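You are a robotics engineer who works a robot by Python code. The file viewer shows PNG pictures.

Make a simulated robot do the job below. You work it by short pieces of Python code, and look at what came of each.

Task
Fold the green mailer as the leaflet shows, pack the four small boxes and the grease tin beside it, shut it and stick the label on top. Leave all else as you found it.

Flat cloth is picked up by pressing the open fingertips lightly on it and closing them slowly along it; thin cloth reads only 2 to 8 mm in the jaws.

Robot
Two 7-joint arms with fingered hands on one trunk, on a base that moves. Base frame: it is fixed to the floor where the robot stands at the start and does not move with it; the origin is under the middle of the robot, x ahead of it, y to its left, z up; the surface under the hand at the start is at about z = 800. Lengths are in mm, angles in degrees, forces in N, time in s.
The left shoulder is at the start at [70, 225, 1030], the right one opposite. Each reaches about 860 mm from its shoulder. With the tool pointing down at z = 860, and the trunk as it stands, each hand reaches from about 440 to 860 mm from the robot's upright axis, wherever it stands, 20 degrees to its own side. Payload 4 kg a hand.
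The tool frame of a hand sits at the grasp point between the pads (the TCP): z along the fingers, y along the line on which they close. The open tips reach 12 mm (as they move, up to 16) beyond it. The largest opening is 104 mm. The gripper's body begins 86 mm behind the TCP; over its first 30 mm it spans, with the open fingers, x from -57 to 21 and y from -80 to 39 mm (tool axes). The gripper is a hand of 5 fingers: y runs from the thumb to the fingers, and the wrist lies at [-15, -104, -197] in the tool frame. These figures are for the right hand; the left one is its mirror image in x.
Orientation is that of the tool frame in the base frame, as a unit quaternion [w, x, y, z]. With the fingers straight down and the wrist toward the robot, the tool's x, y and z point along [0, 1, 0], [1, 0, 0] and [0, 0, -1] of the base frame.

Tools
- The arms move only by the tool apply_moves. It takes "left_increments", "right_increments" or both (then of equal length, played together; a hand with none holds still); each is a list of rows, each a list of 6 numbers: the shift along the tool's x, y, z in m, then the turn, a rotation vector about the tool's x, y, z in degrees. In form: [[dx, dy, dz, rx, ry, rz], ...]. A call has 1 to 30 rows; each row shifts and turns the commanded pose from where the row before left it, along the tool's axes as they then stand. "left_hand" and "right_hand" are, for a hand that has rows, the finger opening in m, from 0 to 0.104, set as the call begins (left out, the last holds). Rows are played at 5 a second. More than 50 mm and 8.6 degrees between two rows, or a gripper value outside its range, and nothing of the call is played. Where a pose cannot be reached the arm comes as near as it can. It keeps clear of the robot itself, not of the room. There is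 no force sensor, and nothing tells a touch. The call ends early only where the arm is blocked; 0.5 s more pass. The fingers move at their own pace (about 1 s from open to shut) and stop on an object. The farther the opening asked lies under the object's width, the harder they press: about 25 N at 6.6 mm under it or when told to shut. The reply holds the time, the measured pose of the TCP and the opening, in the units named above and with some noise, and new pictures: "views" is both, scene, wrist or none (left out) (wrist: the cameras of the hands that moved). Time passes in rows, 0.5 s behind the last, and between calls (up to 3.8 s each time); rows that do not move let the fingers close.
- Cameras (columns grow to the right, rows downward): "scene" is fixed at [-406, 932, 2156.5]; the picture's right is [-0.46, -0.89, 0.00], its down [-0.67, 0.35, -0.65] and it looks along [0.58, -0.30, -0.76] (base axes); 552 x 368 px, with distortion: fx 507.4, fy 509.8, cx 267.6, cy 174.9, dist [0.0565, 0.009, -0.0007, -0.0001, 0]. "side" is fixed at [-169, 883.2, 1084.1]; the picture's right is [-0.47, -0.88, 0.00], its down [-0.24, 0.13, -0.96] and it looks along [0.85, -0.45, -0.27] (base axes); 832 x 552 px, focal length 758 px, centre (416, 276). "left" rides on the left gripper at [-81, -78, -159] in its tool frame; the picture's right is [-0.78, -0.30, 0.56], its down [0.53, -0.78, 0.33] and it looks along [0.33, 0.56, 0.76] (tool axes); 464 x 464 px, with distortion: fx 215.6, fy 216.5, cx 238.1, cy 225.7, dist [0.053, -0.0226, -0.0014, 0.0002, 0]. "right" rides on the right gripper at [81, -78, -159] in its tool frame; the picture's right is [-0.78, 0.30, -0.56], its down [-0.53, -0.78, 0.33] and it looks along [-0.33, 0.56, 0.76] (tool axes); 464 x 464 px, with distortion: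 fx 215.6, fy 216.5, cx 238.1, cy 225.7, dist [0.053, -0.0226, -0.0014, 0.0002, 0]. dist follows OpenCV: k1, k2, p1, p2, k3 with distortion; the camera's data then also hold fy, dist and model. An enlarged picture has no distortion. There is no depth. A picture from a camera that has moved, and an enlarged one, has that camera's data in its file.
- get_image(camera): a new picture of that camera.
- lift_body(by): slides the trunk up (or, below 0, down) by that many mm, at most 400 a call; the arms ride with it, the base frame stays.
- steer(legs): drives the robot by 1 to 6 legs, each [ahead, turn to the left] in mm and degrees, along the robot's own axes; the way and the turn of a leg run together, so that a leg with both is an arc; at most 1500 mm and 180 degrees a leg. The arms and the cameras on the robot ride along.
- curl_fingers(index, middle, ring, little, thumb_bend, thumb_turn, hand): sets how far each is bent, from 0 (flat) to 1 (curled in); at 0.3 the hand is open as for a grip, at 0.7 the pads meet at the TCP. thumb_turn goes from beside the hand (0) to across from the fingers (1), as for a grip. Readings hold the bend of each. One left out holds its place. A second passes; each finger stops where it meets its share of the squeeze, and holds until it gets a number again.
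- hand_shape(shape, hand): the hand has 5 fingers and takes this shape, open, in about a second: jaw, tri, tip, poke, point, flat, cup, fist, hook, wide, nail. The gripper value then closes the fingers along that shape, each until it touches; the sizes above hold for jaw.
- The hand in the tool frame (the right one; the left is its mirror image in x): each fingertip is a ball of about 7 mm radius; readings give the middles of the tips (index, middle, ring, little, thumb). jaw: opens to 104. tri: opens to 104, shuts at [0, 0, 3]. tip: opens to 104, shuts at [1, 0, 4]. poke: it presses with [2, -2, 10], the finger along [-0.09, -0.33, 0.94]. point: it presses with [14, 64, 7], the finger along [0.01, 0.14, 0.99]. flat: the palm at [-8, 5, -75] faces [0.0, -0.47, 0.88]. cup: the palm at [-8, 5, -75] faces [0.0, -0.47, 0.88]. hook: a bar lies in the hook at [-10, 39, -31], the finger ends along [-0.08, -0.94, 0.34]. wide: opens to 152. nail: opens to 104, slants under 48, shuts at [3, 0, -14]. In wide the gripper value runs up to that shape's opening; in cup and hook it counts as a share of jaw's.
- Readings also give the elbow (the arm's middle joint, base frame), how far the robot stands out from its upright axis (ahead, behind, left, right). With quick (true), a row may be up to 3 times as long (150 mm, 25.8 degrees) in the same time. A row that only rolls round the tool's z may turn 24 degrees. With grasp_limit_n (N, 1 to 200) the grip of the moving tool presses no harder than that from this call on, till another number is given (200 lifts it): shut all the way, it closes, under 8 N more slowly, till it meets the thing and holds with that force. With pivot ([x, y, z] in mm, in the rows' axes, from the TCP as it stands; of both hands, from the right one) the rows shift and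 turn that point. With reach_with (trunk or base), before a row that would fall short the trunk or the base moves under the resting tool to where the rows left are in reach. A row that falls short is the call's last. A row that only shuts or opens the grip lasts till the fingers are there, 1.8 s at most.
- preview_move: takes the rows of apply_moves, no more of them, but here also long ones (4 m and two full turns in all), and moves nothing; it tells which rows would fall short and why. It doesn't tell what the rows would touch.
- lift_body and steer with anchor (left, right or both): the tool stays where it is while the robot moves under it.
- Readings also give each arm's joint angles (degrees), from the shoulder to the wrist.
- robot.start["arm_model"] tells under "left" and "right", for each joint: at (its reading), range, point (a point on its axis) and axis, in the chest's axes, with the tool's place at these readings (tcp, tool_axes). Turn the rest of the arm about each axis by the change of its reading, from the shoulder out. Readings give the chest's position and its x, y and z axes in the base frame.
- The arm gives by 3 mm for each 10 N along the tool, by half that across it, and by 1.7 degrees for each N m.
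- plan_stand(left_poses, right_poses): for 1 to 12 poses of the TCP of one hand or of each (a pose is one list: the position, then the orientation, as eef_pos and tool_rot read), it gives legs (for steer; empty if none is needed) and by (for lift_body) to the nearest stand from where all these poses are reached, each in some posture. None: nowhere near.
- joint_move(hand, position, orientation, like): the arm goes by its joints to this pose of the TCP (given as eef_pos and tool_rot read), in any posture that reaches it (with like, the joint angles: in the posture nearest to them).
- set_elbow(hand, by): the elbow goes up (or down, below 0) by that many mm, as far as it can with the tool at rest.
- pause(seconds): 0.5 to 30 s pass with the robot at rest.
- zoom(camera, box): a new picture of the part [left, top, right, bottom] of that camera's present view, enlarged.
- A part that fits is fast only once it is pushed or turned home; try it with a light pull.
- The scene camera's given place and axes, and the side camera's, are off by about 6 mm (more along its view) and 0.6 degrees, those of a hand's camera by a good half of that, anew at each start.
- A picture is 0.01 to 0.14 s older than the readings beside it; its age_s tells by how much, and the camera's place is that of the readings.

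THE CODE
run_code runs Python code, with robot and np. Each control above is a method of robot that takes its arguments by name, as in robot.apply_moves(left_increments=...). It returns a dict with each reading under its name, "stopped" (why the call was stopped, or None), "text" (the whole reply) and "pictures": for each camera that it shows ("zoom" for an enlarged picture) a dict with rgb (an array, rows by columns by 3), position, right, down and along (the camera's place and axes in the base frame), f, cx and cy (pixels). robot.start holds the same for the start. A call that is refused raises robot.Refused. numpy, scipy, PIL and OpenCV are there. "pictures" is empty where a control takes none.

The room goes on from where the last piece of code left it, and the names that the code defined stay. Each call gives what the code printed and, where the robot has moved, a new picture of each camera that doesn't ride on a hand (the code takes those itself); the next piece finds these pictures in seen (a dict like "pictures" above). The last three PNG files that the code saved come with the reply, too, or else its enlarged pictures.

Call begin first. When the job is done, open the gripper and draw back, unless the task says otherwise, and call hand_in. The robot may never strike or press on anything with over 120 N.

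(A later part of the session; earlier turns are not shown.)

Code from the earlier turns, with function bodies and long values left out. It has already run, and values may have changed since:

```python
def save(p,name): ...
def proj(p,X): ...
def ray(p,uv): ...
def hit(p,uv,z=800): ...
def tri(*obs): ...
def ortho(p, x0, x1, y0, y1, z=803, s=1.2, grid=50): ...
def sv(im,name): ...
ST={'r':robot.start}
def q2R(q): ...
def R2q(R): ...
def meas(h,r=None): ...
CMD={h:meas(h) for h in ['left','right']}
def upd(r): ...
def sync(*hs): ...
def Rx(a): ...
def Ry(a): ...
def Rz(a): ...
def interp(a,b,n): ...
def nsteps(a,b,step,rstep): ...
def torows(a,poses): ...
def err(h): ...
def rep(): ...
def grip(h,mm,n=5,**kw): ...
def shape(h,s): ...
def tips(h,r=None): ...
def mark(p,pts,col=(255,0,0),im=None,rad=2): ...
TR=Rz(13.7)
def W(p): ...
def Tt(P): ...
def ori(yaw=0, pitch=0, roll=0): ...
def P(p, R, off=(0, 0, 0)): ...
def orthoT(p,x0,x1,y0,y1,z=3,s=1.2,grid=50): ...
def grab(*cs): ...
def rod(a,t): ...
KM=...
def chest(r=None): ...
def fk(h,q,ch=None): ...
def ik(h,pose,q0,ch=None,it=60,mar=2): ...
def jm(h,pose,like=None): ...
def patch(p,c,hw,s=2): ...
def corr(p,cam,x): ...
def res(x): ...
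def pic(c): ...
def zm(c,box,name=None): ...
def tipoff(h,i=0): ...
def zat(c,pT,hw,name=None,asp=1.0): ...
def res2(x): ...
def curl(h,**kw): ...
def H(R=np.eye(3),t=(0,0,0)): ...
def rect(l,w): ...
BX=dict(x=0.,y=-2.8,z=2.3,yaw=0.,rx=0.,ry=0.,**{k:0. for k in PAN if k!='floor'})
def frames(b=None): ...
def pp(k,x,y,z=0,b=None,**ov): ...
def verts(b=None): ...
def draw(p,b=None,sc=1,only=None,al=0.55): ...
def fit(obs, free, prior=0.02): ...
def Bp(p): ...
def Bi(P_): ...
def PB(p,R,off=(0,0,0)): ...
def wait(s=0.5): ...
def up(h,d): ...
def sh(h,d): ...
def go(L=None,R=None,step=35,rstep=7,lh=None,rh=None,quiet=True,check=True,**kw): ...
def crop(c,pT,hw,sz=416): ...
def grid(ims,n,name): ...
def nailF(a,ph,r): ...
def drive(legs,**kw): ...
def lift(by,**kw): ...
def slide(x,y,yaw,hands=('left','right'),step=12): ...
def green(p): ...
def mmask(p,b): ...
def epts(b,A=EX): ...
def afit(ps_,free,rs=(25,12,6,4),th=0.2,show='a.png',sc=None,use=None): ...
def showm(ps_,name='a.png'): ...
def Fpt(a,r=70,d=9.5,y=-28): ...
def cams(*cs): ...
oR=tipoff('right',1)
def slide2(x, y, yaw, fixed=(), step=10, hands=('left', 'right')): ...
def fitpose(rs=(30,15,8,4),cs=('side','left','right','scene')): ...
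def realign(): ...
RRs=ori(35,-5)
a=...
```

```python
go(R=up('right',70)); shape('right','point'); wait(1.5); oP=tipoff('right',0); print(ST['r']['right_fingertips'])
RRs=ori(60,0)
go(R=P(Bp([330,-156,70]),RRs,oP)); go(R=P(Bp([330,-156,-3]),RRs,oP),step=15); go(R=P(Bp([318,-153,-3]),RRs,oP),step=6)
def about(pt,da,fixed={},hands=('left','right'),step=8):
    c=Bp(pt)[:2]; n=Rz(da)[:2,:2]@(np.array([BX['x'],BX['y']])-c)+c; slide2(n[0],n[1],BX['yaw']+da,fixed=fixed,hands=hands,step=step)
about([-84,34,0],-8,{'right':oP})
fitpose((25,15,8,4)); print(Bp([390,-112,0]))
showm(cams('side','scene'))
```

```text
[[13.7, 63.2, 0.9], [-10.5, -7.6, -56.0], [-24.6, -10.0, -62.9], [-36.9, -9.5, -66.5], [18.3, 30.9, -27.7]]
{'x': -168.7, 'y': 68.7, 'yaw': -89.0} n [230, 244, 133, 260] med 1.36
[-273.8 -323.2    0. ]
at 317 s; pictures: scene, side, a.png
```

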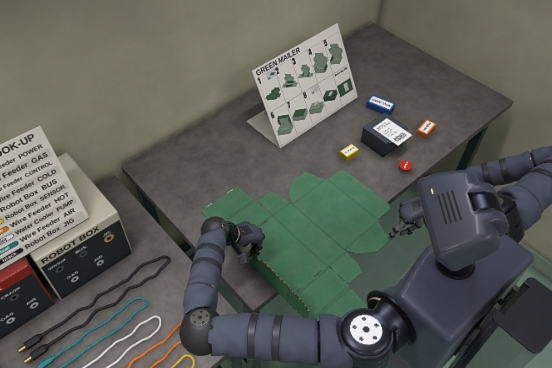

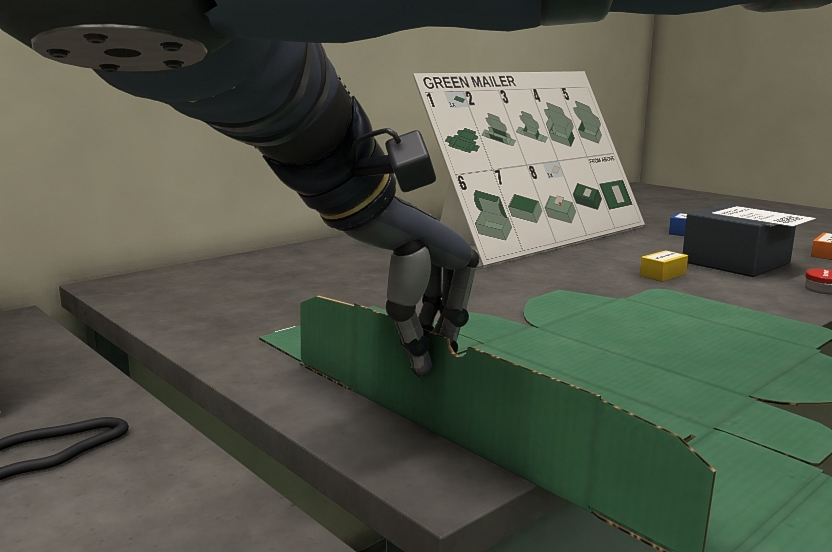

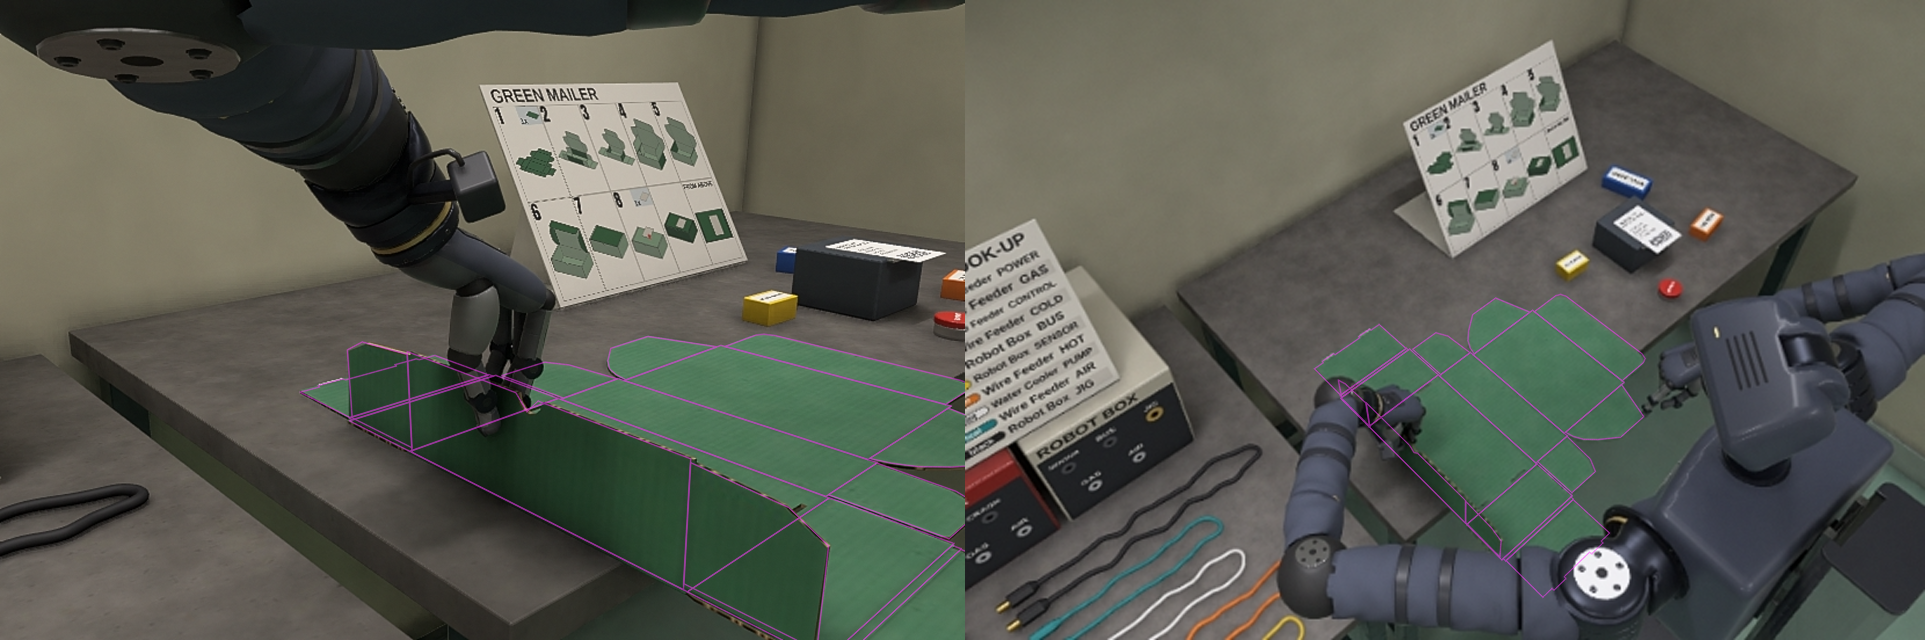

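```python
grip('left',104,n=7,grasp_limit_n=200)
go(R=P([-320,-340,90],ori(40,15),oP))
afit(cams(),['x','y','yaw','F'],rs=(8,4),show=None)
RL=ori(0,-2)
go(L=PB([-82,-5,58],RL)); go(L=PB([-82,-5,20],RL),step=12)
for z in (14,10,7):
    go(L=PB([-82,-5,z],RL),step=5); print(z,Bi(tips('left'))[[0,1,4]].ravel(),err('left')[0])
shape('right','flat'); wait(1); curl('right',middle=1,ring=1,little=1); wait(2); print(ST['r']['right_fingertips'])
zat('side',Bp([-70,0,50]),130,'a.png'); zat('right',Bp([390,-112,0]),150,'b.png')
```

```text
{'x': -168.0, 'y': 68.2, 'yaw': -89.1, 'F': 85.8} n [241, 230, 166] med 0.96
14 [ -22.3  -10.2   12.2  -20.9    5.6   11.9 -140.    -3.9   15.9] [ 1.  -1.4  2.6]
10 [ -23.   -11.    12.   -21.5    6.6   10.7 -140.7   -4.4   14.2] [ 0.2 -0.8  5.7]
7 [ -22.7  -10.7   11.4  -21.3    6.9   10.1 -140.5   -4.6   12.4] [ 0.3 -1.   7.5]
[[12.7, 95.8, -25.4], [-9.7, -19.7, -40.9], [-23.0, -23.6, -44.9], [-40.0, -20.8, -53.0], [41.0, 55.3, -47.1]]
at 331 s; pictures: scene, side, a.png, b.png
```

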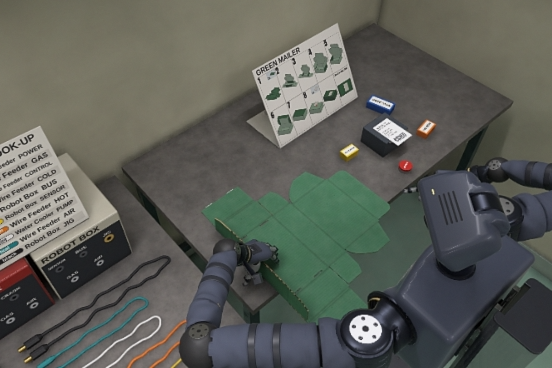

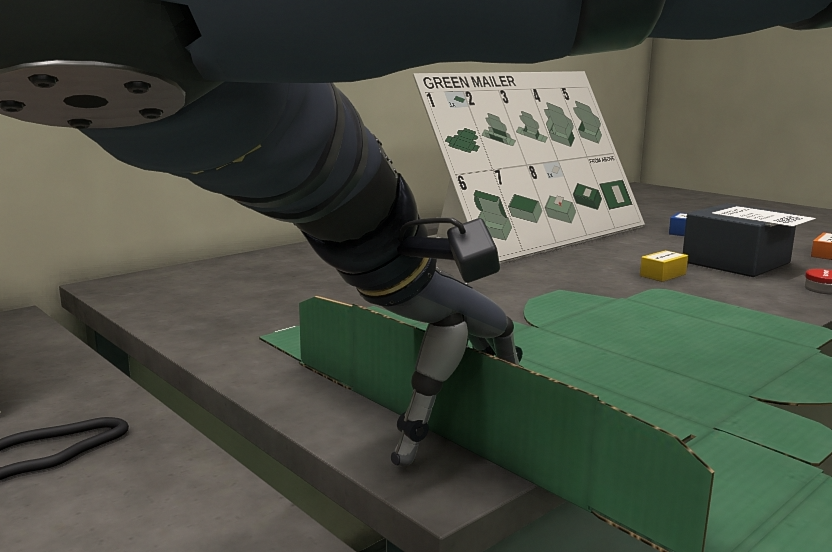

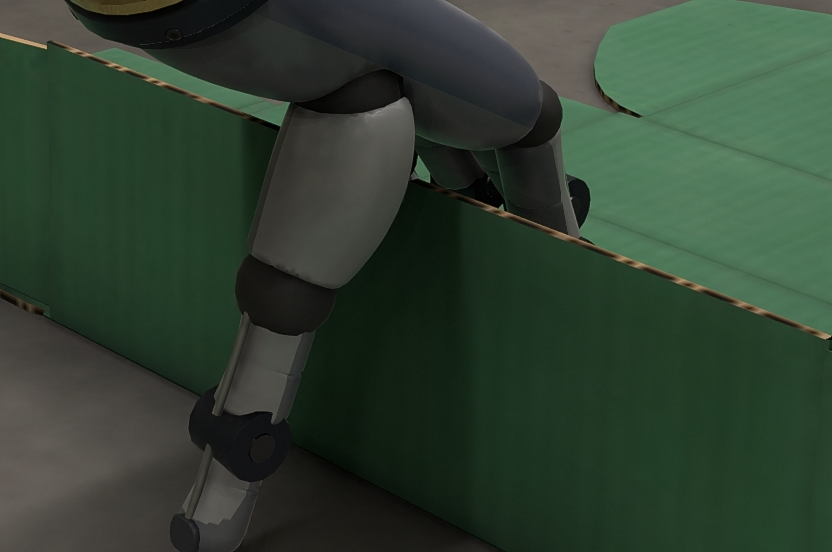

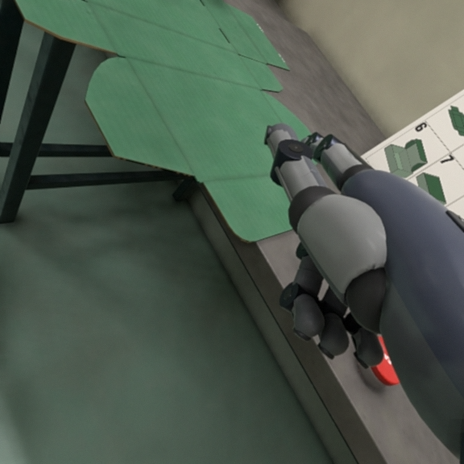

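```python
wait(1); oI=tipoff('right',0); print(ST['r']['right_fingertips'])
R1=ori(30,36)
go(R=[P([-320,-335,60],R1,oI),P([-320,-335,-14],R1,oI)],step=25)
go(R=P([-264,-302,-14],R1,oI),step=12); rep(); print(Tt(tips('right')))
a=crop('right',[-264,-302,0],80,464)
go(R=[P([-264,-302,10],R1,oI),P([-245,-285,50],R1,oI),P([-230,-270,95],ori(45,34),oI)],step=12)
sv(np.hstack([a,pic('right')['rgb']]).astype(np.uint8),'a.png')
```

```text
[[12.7, 95.8, -25.4], [-9.8, -11.0, -53.1], [-24.1, -16.3, -57.3], [-40.9, -16.3, -63.8], [41.0, 55.3, -47.1]]
Traceback (most recent call last):
  File "code43", line 4, in <module>
    go(R=[P([-320,-335,60],R1,oI),P([-320,-335,-14],R1,oI)],step=25)
    ~~^^^^^^^^^^^^^^^^^^^^^^^^^^^^^^^^^^^^^^^^^^^^^^^^^^^^^^^^^^^^^^
  File "code20", line 26, in go
    if 'every row is in reach' not in t: raise RuntimeError('PREVIEW: '+t[:900])
                                         ^^^^^^^^^^^^^^^^^^^^^^^^^^^^^^^^^^^^^^^
RuntimeError: PREVIEW: right hand would fall short: row 4, 5, 6, 7 (row 4: joint 2, 3 at its end (1 is at the shoulder); short by 6.0 mm and 2.0 degrees; another posture of the arm reaches the last pose; with reach_with the robot looks for a place from which the rows are in reach)
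right fingertips at the last pose, as now bent (base frame): [[253.0, 98.0, 786.0], [194.0, 11.0, 745.0], [199.0, -3.0, 746.0], [208.0, -18.0, 751.0], [201.0, 87.0, 780.0]]
at 332 s; pictures: scene, side
```

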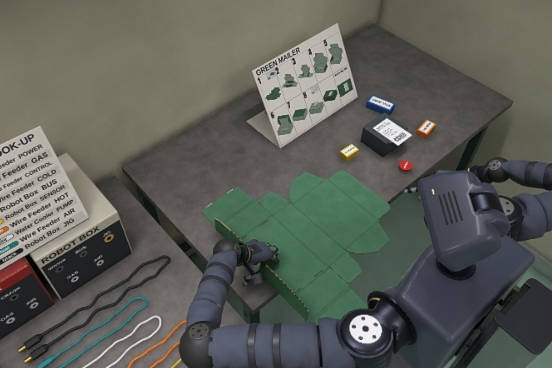

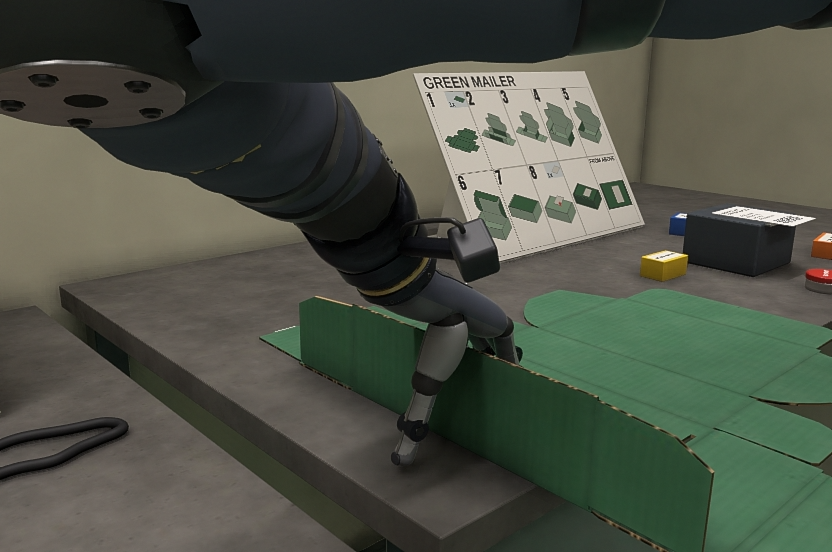

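```python
rep()
def margin(h,q): rg=KM[h]['rg']; return np.minimum(q-rg[:,0],rg[:,1]-q)
def postures(h,path,n=40,ch=None,top=6,seed=0):
    rng=np.random.default_rng(seed); rg=KM[h]['rg']; out=[]; dense=[path[0]]
    for a,b in zip(path[:-1],path[1:]): dense+=interp(a,b,nsteps(a,b,50,12))
    for i in range(n):
        q0=np.array([70,40,-70,100,50,-70,30.])+rng.uniform(-1,1,7)*[70,50,70,30,110,45,110]
        q0,e=ik(h,path[0],np.clip(q0,rg[:,0]+3,rg[:,1]-3),ch)
        if e>1: continue
        q=q0; m=margin(h,q); ez=[]
        for p_ in dense:
            q,e=ik(h,p_,q,ch,it=25); m=np.minimum(m,margin(h,q)); ez.append(Tt(fk(h,q,ch)[2][3]))
            if e>1: break
        if e<=1: out.append((m.min(),q0,q,ez[0],ez[-1],int(m.argmin())+1))
    out.sort(key=lambda t:-t[0])
    for o in out[:top]: print(round(o[0]),'j',o[5],o[1].round(),'->',o[2].round(),'elbow',o[3].round(),o[4].round())
    return out
def Bpt(a,r=66,d=9.5,y=-15):
    a=np.radians(a); return [84.2+r*np.cos(a)+d*np.sin(a),y,2.3+r*np.sin(a)-d*np.cos(a)]
pathB=[P([-320,-335,60],R1,oI),P([-310,-330,-14],R1,oI),P([-264,-302,-14],R1,oI),P([-230,-270,95],ori(45,34),oI),P([-205,-150,80],ori(70,30),oI),P(Bp(Bpt(55)),ori(80,22),oI),P(Bp(Bpt(133)),ori(85,3),oI)]
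o=postures('right',pathB)
```

```text
left pos [279.9 604.  814.5] err [-0.2 -0.6  7.5] rot [-1.5 -0.9 -0.2] gap 104.1 elb [22.7, 868.1, 1120.9] q [81.1, 51.4, -104.0, 99.0, 112.5, -44.7, -56.9]
right pos [229.5  36.2 874.5] err [ 0.1 -0.2 -0. ] rot [ 0.  -0.3  0.2] gap 38.9 elb [-108.3, -179.7, 1185.0] q [77.5, 120.5, -109.3, 127.5, 136.4, -28.0, -77.8]
30 j 4 [ 13.  97. -91. 114.  66.  55. -11.] -> [  90.   39. -116.  101.  -65.   31.  136.] elbow [-596. -560.  378.] [-322. -426.  352.]
26 j 1 [-40.  12.  45. 114. 106. -64. -83.] -> [ 31.  22. -31. 101.  66. -87. -44.] elbow [-785. -310.  105.] [-414. -347.  103.]
24 j 6 [-36.   8.  48. 114. 102. -70. -82.] -> [ 29.  18. -26. 101.  62. -91. -46.] elbow [-769. -288.   88.] [-420. -326.   90.]
22 j 6 [-34.   6.  50. 114. 100. -73. -81.] -> [ 28.  16. -23. 101.  60. -93. -47.] elbow [-760. -278.   80.] [-423. -314.   84.]
19 j 6 [-32.   4.  52. 114.  98. -77. -80.] -> [ 27.  13. -21. 101.  58. -96. -49.] elbow [-749. -267.   72.] [-427. -301.   78.]
15 j 1 [-51.  23.  37. 114. 120. -50. -91.] -> [ 39.  32. -45. 101.  75. -75. -39.] elbow [-810. -370.  157.] [-395. -393.  144.]
at 332 s; pictures: none, as the robot has not moved
```

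```python
def prev(h,path):
    dense=[];a=CMD[h]
    for b in path: dense+=interp(a,b,nsteps(a,b,80,20)); a=b
    print(len(dense),robot.preview_move(**{h+'_increments':torows(CMD[h],dense[:30])})['text'].split('\n')[0])
tp=P([-320,-345,100],R1,oI); q,e=ik('right',tp,o[0][1]); print(q,e)
jm('right',tp,q)
prev('right',pathB)
```

```text
[ 13.1 104.4 -89.9 118.2  64.1  54.8  -6.5] 0.02012002792715498
left pos [279.8 604.1 814.9] err [-0.3 -0.5  7.9] rot [-1.5 -0.9 -0.2] gap 104.1 elb [23.6, 867.9, 1122.4] q [81.5, 51.5, -103.9, 99.2, 112.5, -45.0, -56.6]
right pos [218.9  36.1 822.5] err [-0.4 -0.5 -0.6] rot [-0.  -0.1 -0.2] gap 38.9 elb [30.0, -180.8, 1220.5] q [12.9, 104.8, -89.9, 118.5, 64.2, 55.1, -6.6]
10 every row is in reach
at 335 s; pictures: scene, side
```

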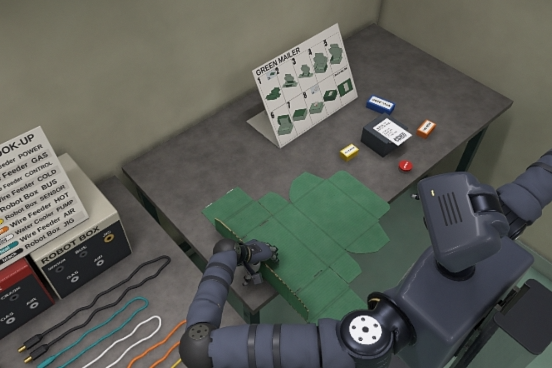

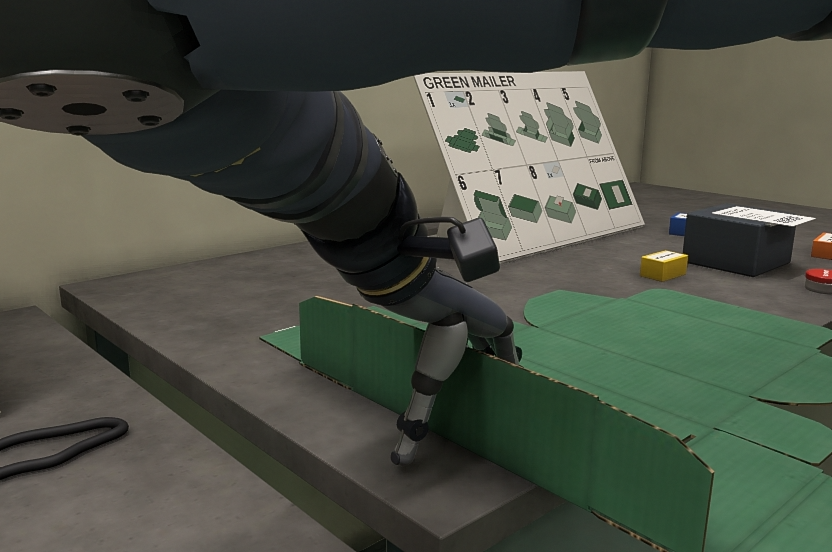

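```python
go(R=P([-315,-332,-14],R1,oI),step=25)
go(R=P([-264,-302,-14],R1,oI),step=12); print(Tt(tips('right')),err('right'))
a=crop('right',[-264,-302,0],80,464)
go(R=[P([-264,-302,10],R1,oI),P([-245,-285,50],R1,oI),P([-230,-270,95],ori(45,34),oI)],step=12)
sv(np.hstack([a,pic('right')['rgb']]).astype(np.uint8),'a.png'); rep()
```

```text
[[-263.7 -302.1  -13.9]
 [-341.9 -372.8  -49.8]
 [-338.  -387.9  -45.7]
 [-333.4 -403.8  -43.5]
 [-316.  -300.5  -19.8]] (array([0.3, 0. , 0.1]), array([-0. , -0.1, -0.2]))
left pos [280.2 603.1 814.7] err [ 0.1 -1.5  7.7] rot [-1.4 -0.8 -0.2] gap 104.1 elb [22.9, 865.2, 1119.9] q [81.5, 51.5, -103.9, 99.2, 112.6, -45.0, -56.6]
right pos [303.9 121.5 818.9] err [ 1.4  0.6 -1.5] rot [-0.1 -0.2 -0.3] gap 38.5 elb [52.3, -180.4, 1156.7] q [23.0, 93.1, -73.7, 113.1, 39.0, 30.5, 20.3]
at 340 s; pictures: scene, side, a.png
```

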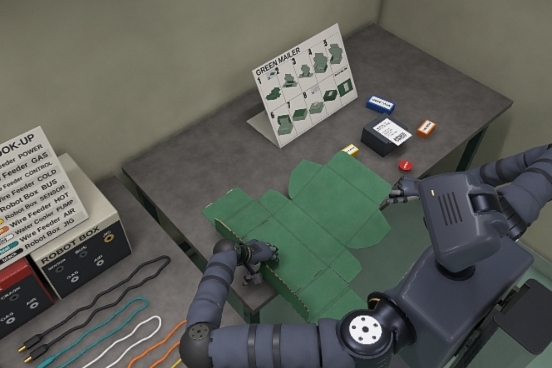

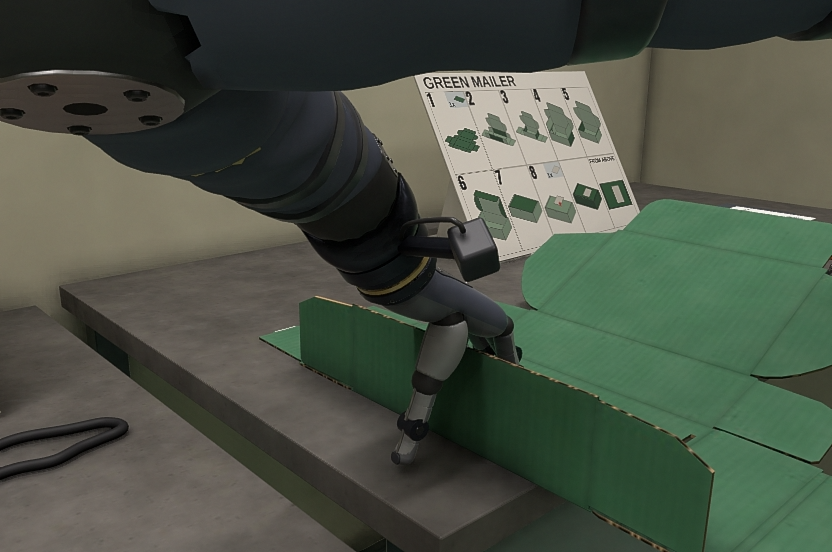

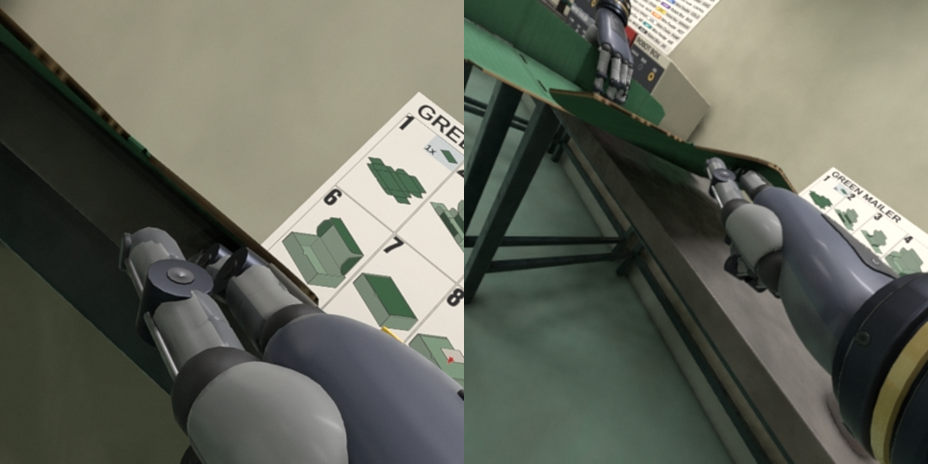

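```python
go(R=P([-215,-215,95],ori(60,34),oI),step=15)
shape('right','flat'); wait(2); oM=tipoff('right',1); print(ST['r']['right_fingertips'])
def pitchB(a): return float(np.interp(a,[55,90,130],[24,18,3]))
go(R=[P(Bp([215,-15,85]),ori(72,30),oM),P(Bp([160,-8,66]),ori(78,27),oM)]+[P(Bp(Bpt(a,y=-5)),ori(82,pitchB(a)),oM) for a in range(55,101,5)],step=12)
rep(); BX['B']=97.
afit(cams('side','left','right','scene'),['x','y','yaw','B','lid'],rs=(25,12,6,4),show=None); showm(cams('side','scene','left','right'))
```

```text
[[11.5, 95.9, -24.2], [-10.7, 105.9, -18.9], [-32.6, 98.3, -23.7], [-55.3, 75.4, -36.3], [40.6, 56.1, -47.0]]
left pos [279.4 603.2 814.6] err [-0.7 -1.4  7.6] rot [-1.4 -0.9 -0.2] gap 103.5 elb [23.9, 866.1, 1117.4] q [81.6, 51.5, -104.0, 99.3, 112.5, -45.1, -56.5]
right pos [321.7 347.5 825.2] err [1.1 0.3 0.6] rot [ 0.  -0.2 -0.2] gap 96.1 elb [226.4, -61.0, 1100.7] q [76.2, 53.6, -102.1, 105.4, -59.8, 30.0, 121.2]
{'x': -168.5, 'y': 69.0, 'yaw': -89.2, 'B': 101.0, 'lid': -0.8} n [239, 101, 40, 251] med 1.32
at 350 s; pictures: scene, side, a.png
```

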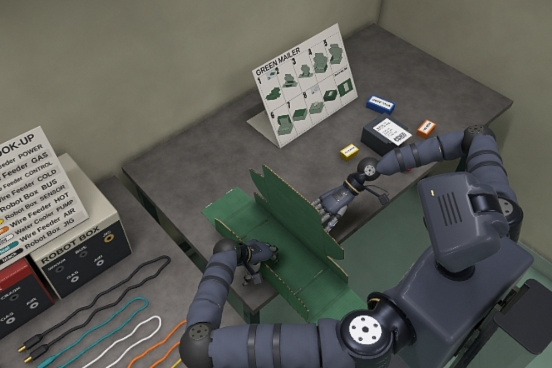

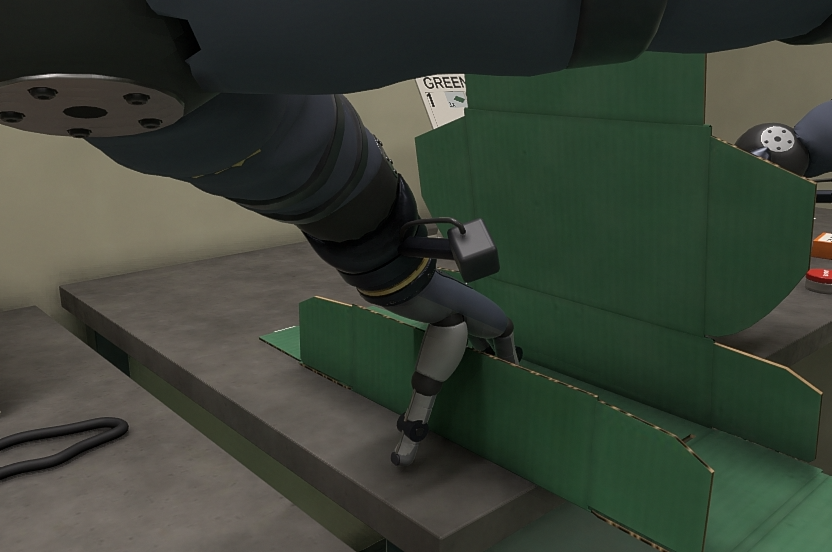

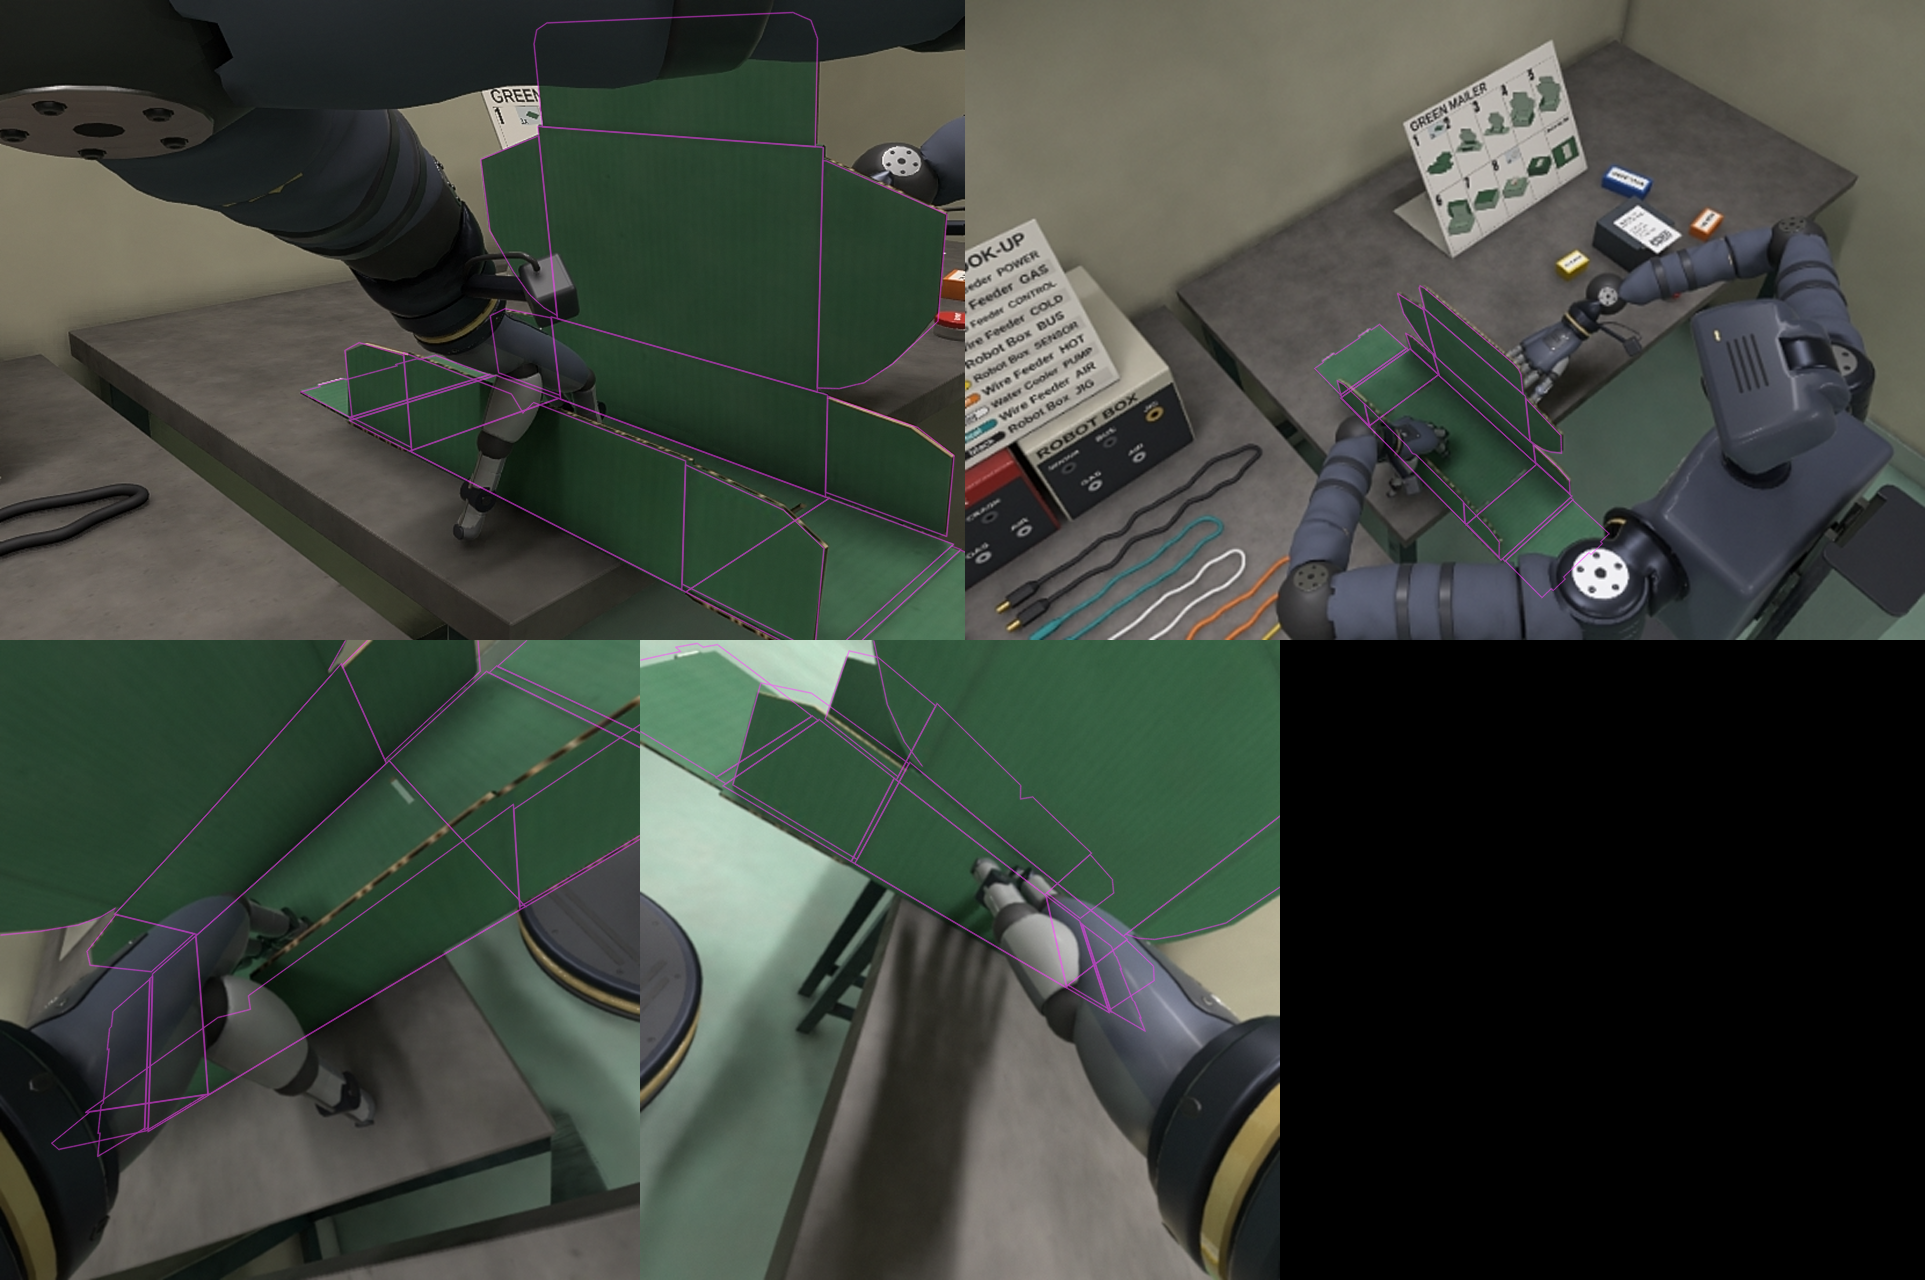

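```python
go(R=[P(Bp(Bpt(a,y=-5)),ori(82,pitchB(a)),oM) for a in range(105,132,2)],step=10)
BX['B']=131.; BX['F']=89.
afit(cams('side','left','right','scene'),['x','y','yaw','B','lid'],rs=(25,12,6,4),show=None); ims=[draw(pic('side'))]
go(R=[P(Bp(Bpt(a,y=-5)),ori(82,pitchB(a)),oM) for a in range(128,67,-4)],step=10)
BX['B']=88.; BX['lid']=0.
afit(cams('side','left','right','scene'),['x','y','yaw','B','lid'],rs=(25,12,6,4),show=None); ims+=[draw(pic('side'))]
wait(15)
afit(cams('side','left','right','scene'),['x','y','yaw','B','lid'],rs=(12,6,4),show=None)
grid(ims,2,'a.png')
```

```text
{'x': -167.5, 'y': 68.9, 'yaw': -88.9, 'B': 129.8, 'lid': -1.2} n [215, 91, 81, 261] med 1.12
{'x': -167.0, 'y': 68.9, 'yaw': -89.0, 'B': 66.0, 'lid': 29.9} n [186, 114, 66, 166] med 1.42
{'x': -167.4, 'y': 69.0, 'yaw': -89.1, 'B': 63.0, 'lid': 31.9} n [180, 109, 43, 168] med 1.49
at 372 s; pictures: scene, side, a.png
```

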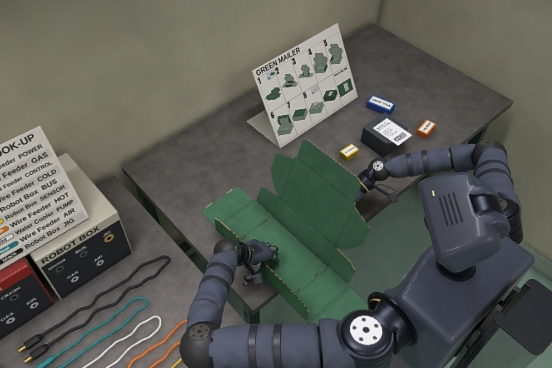

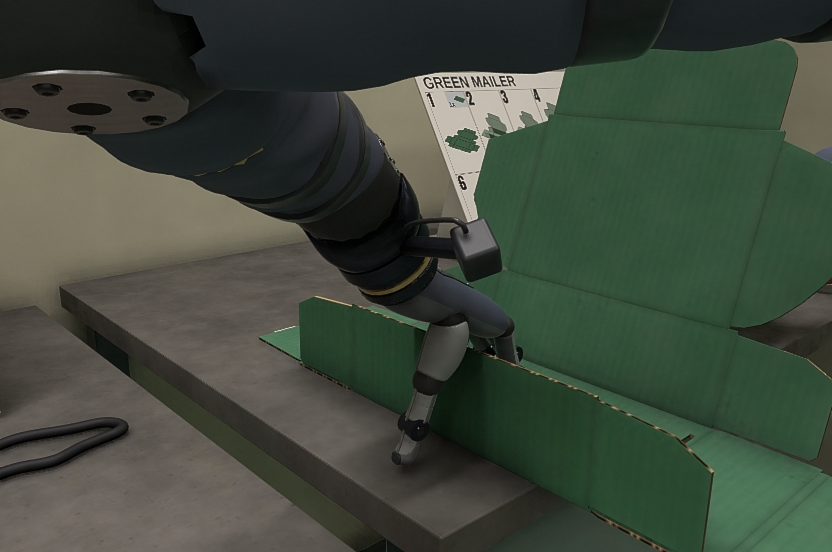

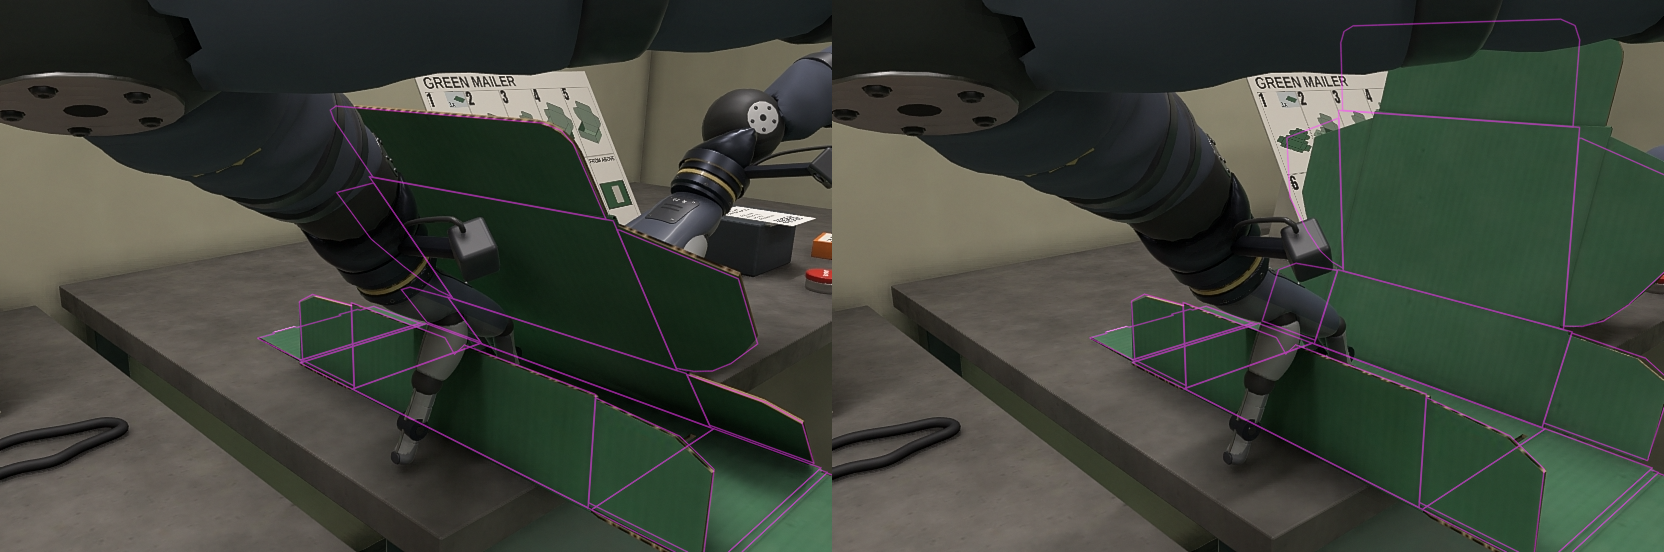

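```python
BX['B']=68.; BX['lid']=0.
afit(cams('side','left','right','scene'),['x','y','yaw','B','lid'],rs=(25,12,6,4),show=None); ims=[draw(pic('side'))]
a=crop('right',Bp(Bpt(68)),70,552)
go(R=[P(Bp(Bpt(a_,y=-5)),ori(82,pitchB(a_)),oM) for a_ in (60,55,50)],step=6)
BX['B']=62.
afit(cams('side','left','right','scene'),['x','y','yaw','B','lid'],rs=(25,12,6,4),show=None); ims+=[draw(pic('side')),a,crop('right',Bp(Bpt(60)),70,552)]
grid(ims,2,'a.png')
```

```text
{'x': -169.1, 'y': 69.8, 'yaw': -89.2, 'B': 69.7, 'lid': 1.8} n [225, 117, 36, 273] med 1.21
{'x': -169.2, 'y': 70.8, 'yaw': -89.3, 'B': 56.1, 'lid': -2.7} n [256, 104, 8, 275] med 1.09
at 373 s; pictures: scene, side, a.png
```

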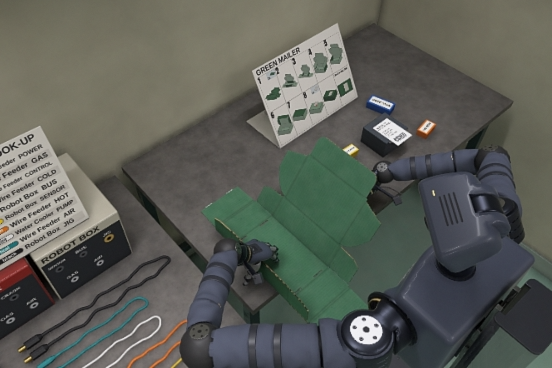

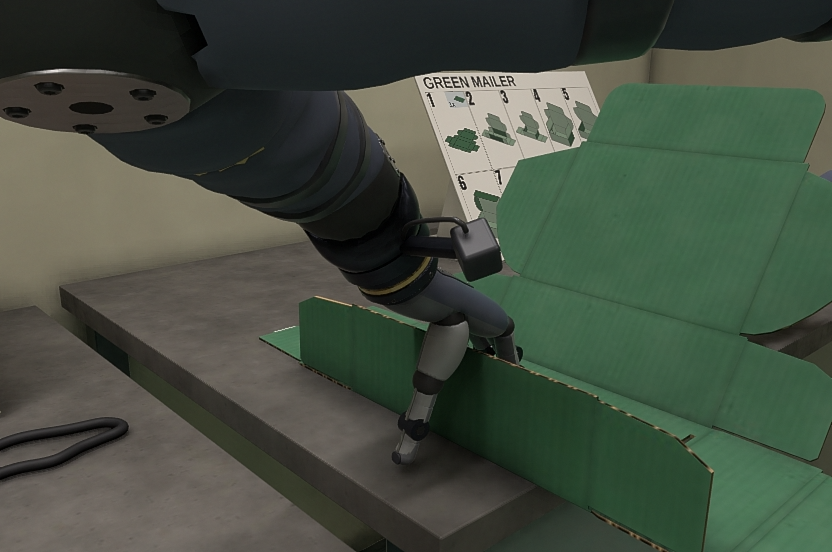

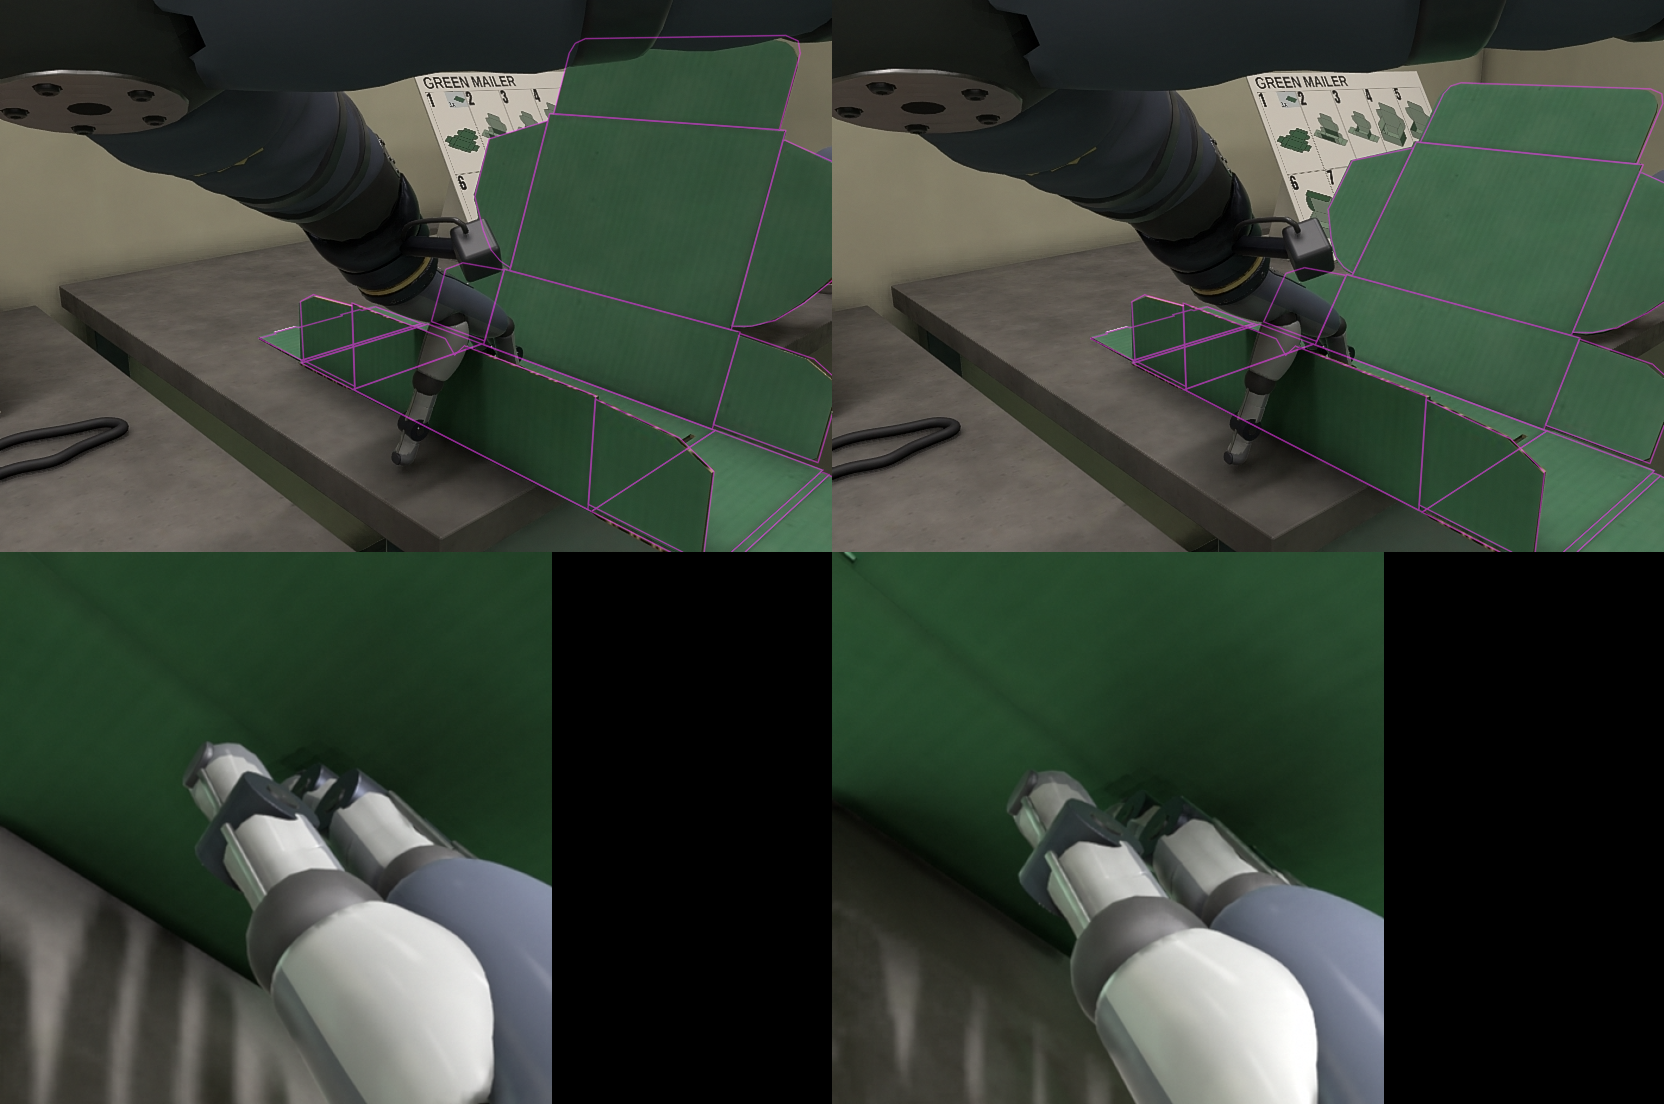

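```python
def fitB(): afit(cams('side','left','right','scene'),['B','lid'],rs=(25,12,6,4),show=None)
go(R=sh('right',[10,0,-3]),step=5); fitB()
go(R=sh('right',[10,0,-3]),step=5); fitB()
wait(5); fitB()
```

```text
{'B': 44.5, 'lid': -2.6} n [246, 121, 18, 271] med 1.1
{'B': 48.4, 'lid': -1.4} n [246, 137, 9, 273] med 1.12
{'B': 48.5, 'lid': -1.4} n [246, 140, 6, 274] med 1.13
at 380 s; pictures: scene, side
```

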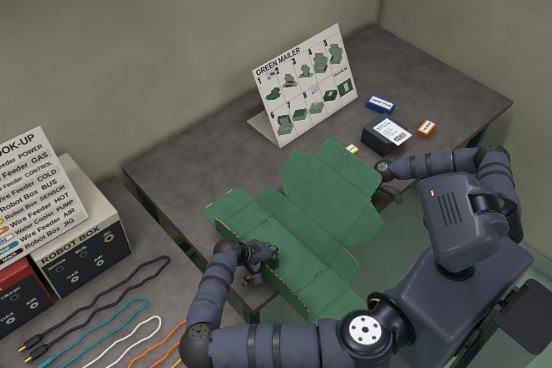

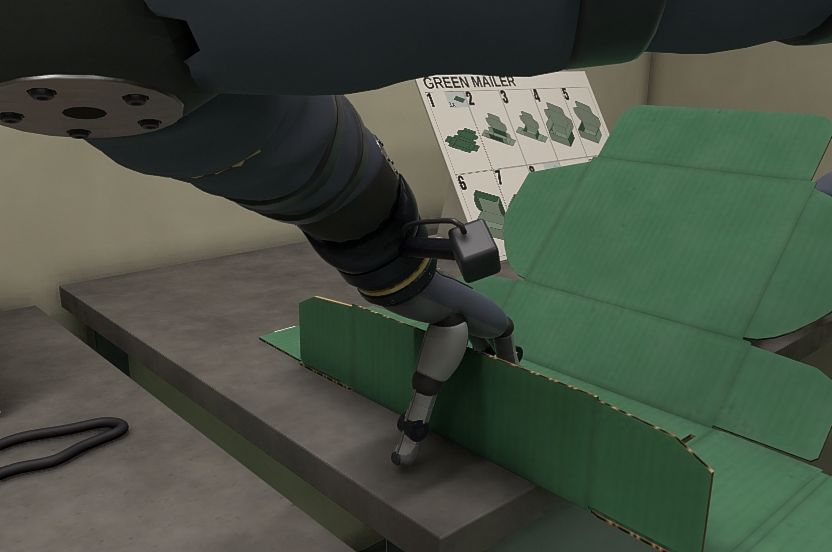

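```python
def arcB(a0,a1,step=10):
    aa=np.linspace(a0,a1,int(abs(a1-a0)/4)+2)
    go(R=[P(Bp(Bpt(a,y=-5)),ori(82,pitchB(a)),oM) for a in aa],step=step)
arcB(50,133); BX.update(B=132.,lid=0.); fitB(); ims=[draw(pic('side'))]
wait(20); fitB()
for a0,a1 in [(133,90),(90,80),(80,70),(70,60),(60,50)]:
    arcB(a0,a1); wait(1); BX.update(B=a1+3.,lid=0.); print(a1,end=' '); fitB()
```

```text
{'B': 131.3, 'lid': -0.3} n [211, 86, 8, 250] med 1.09
{'B': 131.5, 'lid': 0.2} n [211, 84, 7, 252] med 1.1
90 {'B': 91.4, 'lid': 1.8} n [227, 71, 1, 265] med 1.01
80 {'B': 97.4, 'lid': -0.1} n [235, 56, 4, 257] med 1.08
70 {'B': 99.4, 'lid': -37.7} n [187, 47, 6, 174] med 1.04
60 {'B': 62.6, 'lid': 3.6} n [173, 36, 29, 140] med 1.19
50 {'B': 58.6, 'lid': 0.7} n [154, 28, 11, 145] med 1.06
at 419 s; pictures: scene, side
```

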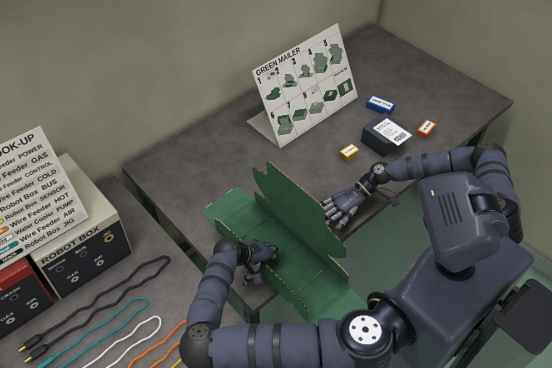

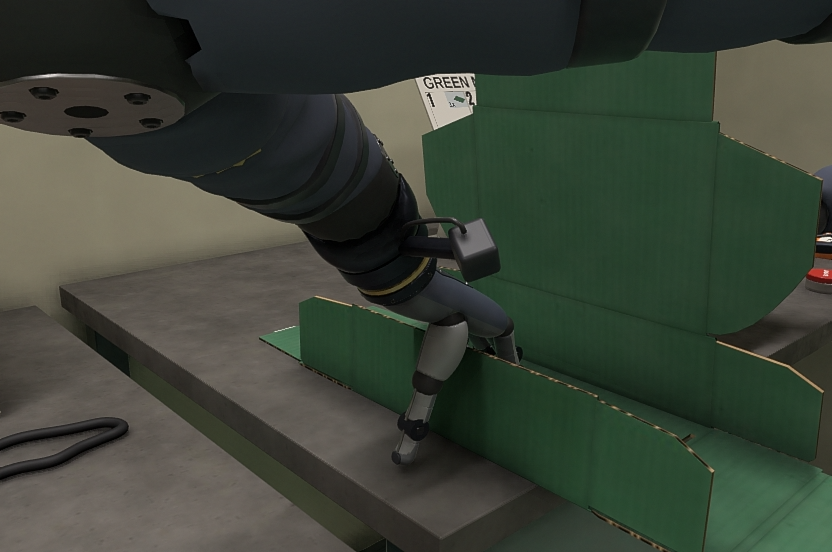

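```python
BX.update(B=97.,lid=0.); fitB()
for i in range(3):
    wait(15); fitB()
afit(cams('side','left','scene'),['F'],rs=(12,6,4),show=None)
a=zm('side',[560,330,832,510]); b=pic('left'); showm([a,b])
```

```text
{'B': 97.8, 'lid': -0.6} n [235, 49, 24, 254] med 1.06
{'B': 97.7, 'lid': -0.5} n [232, 53, 19, 254] med 1.06
{'B': 98.1, 'lid': -1.0} n [235, 55, 21, 254] med 1.05
{'B': 98.2, 'lid': -1.0} n [236, 54, 20, 252] med 1.04
{'F': 87.3} n [235, 51, 257] med 1.04
at 464 s; pictures: scene, side, a.png
```

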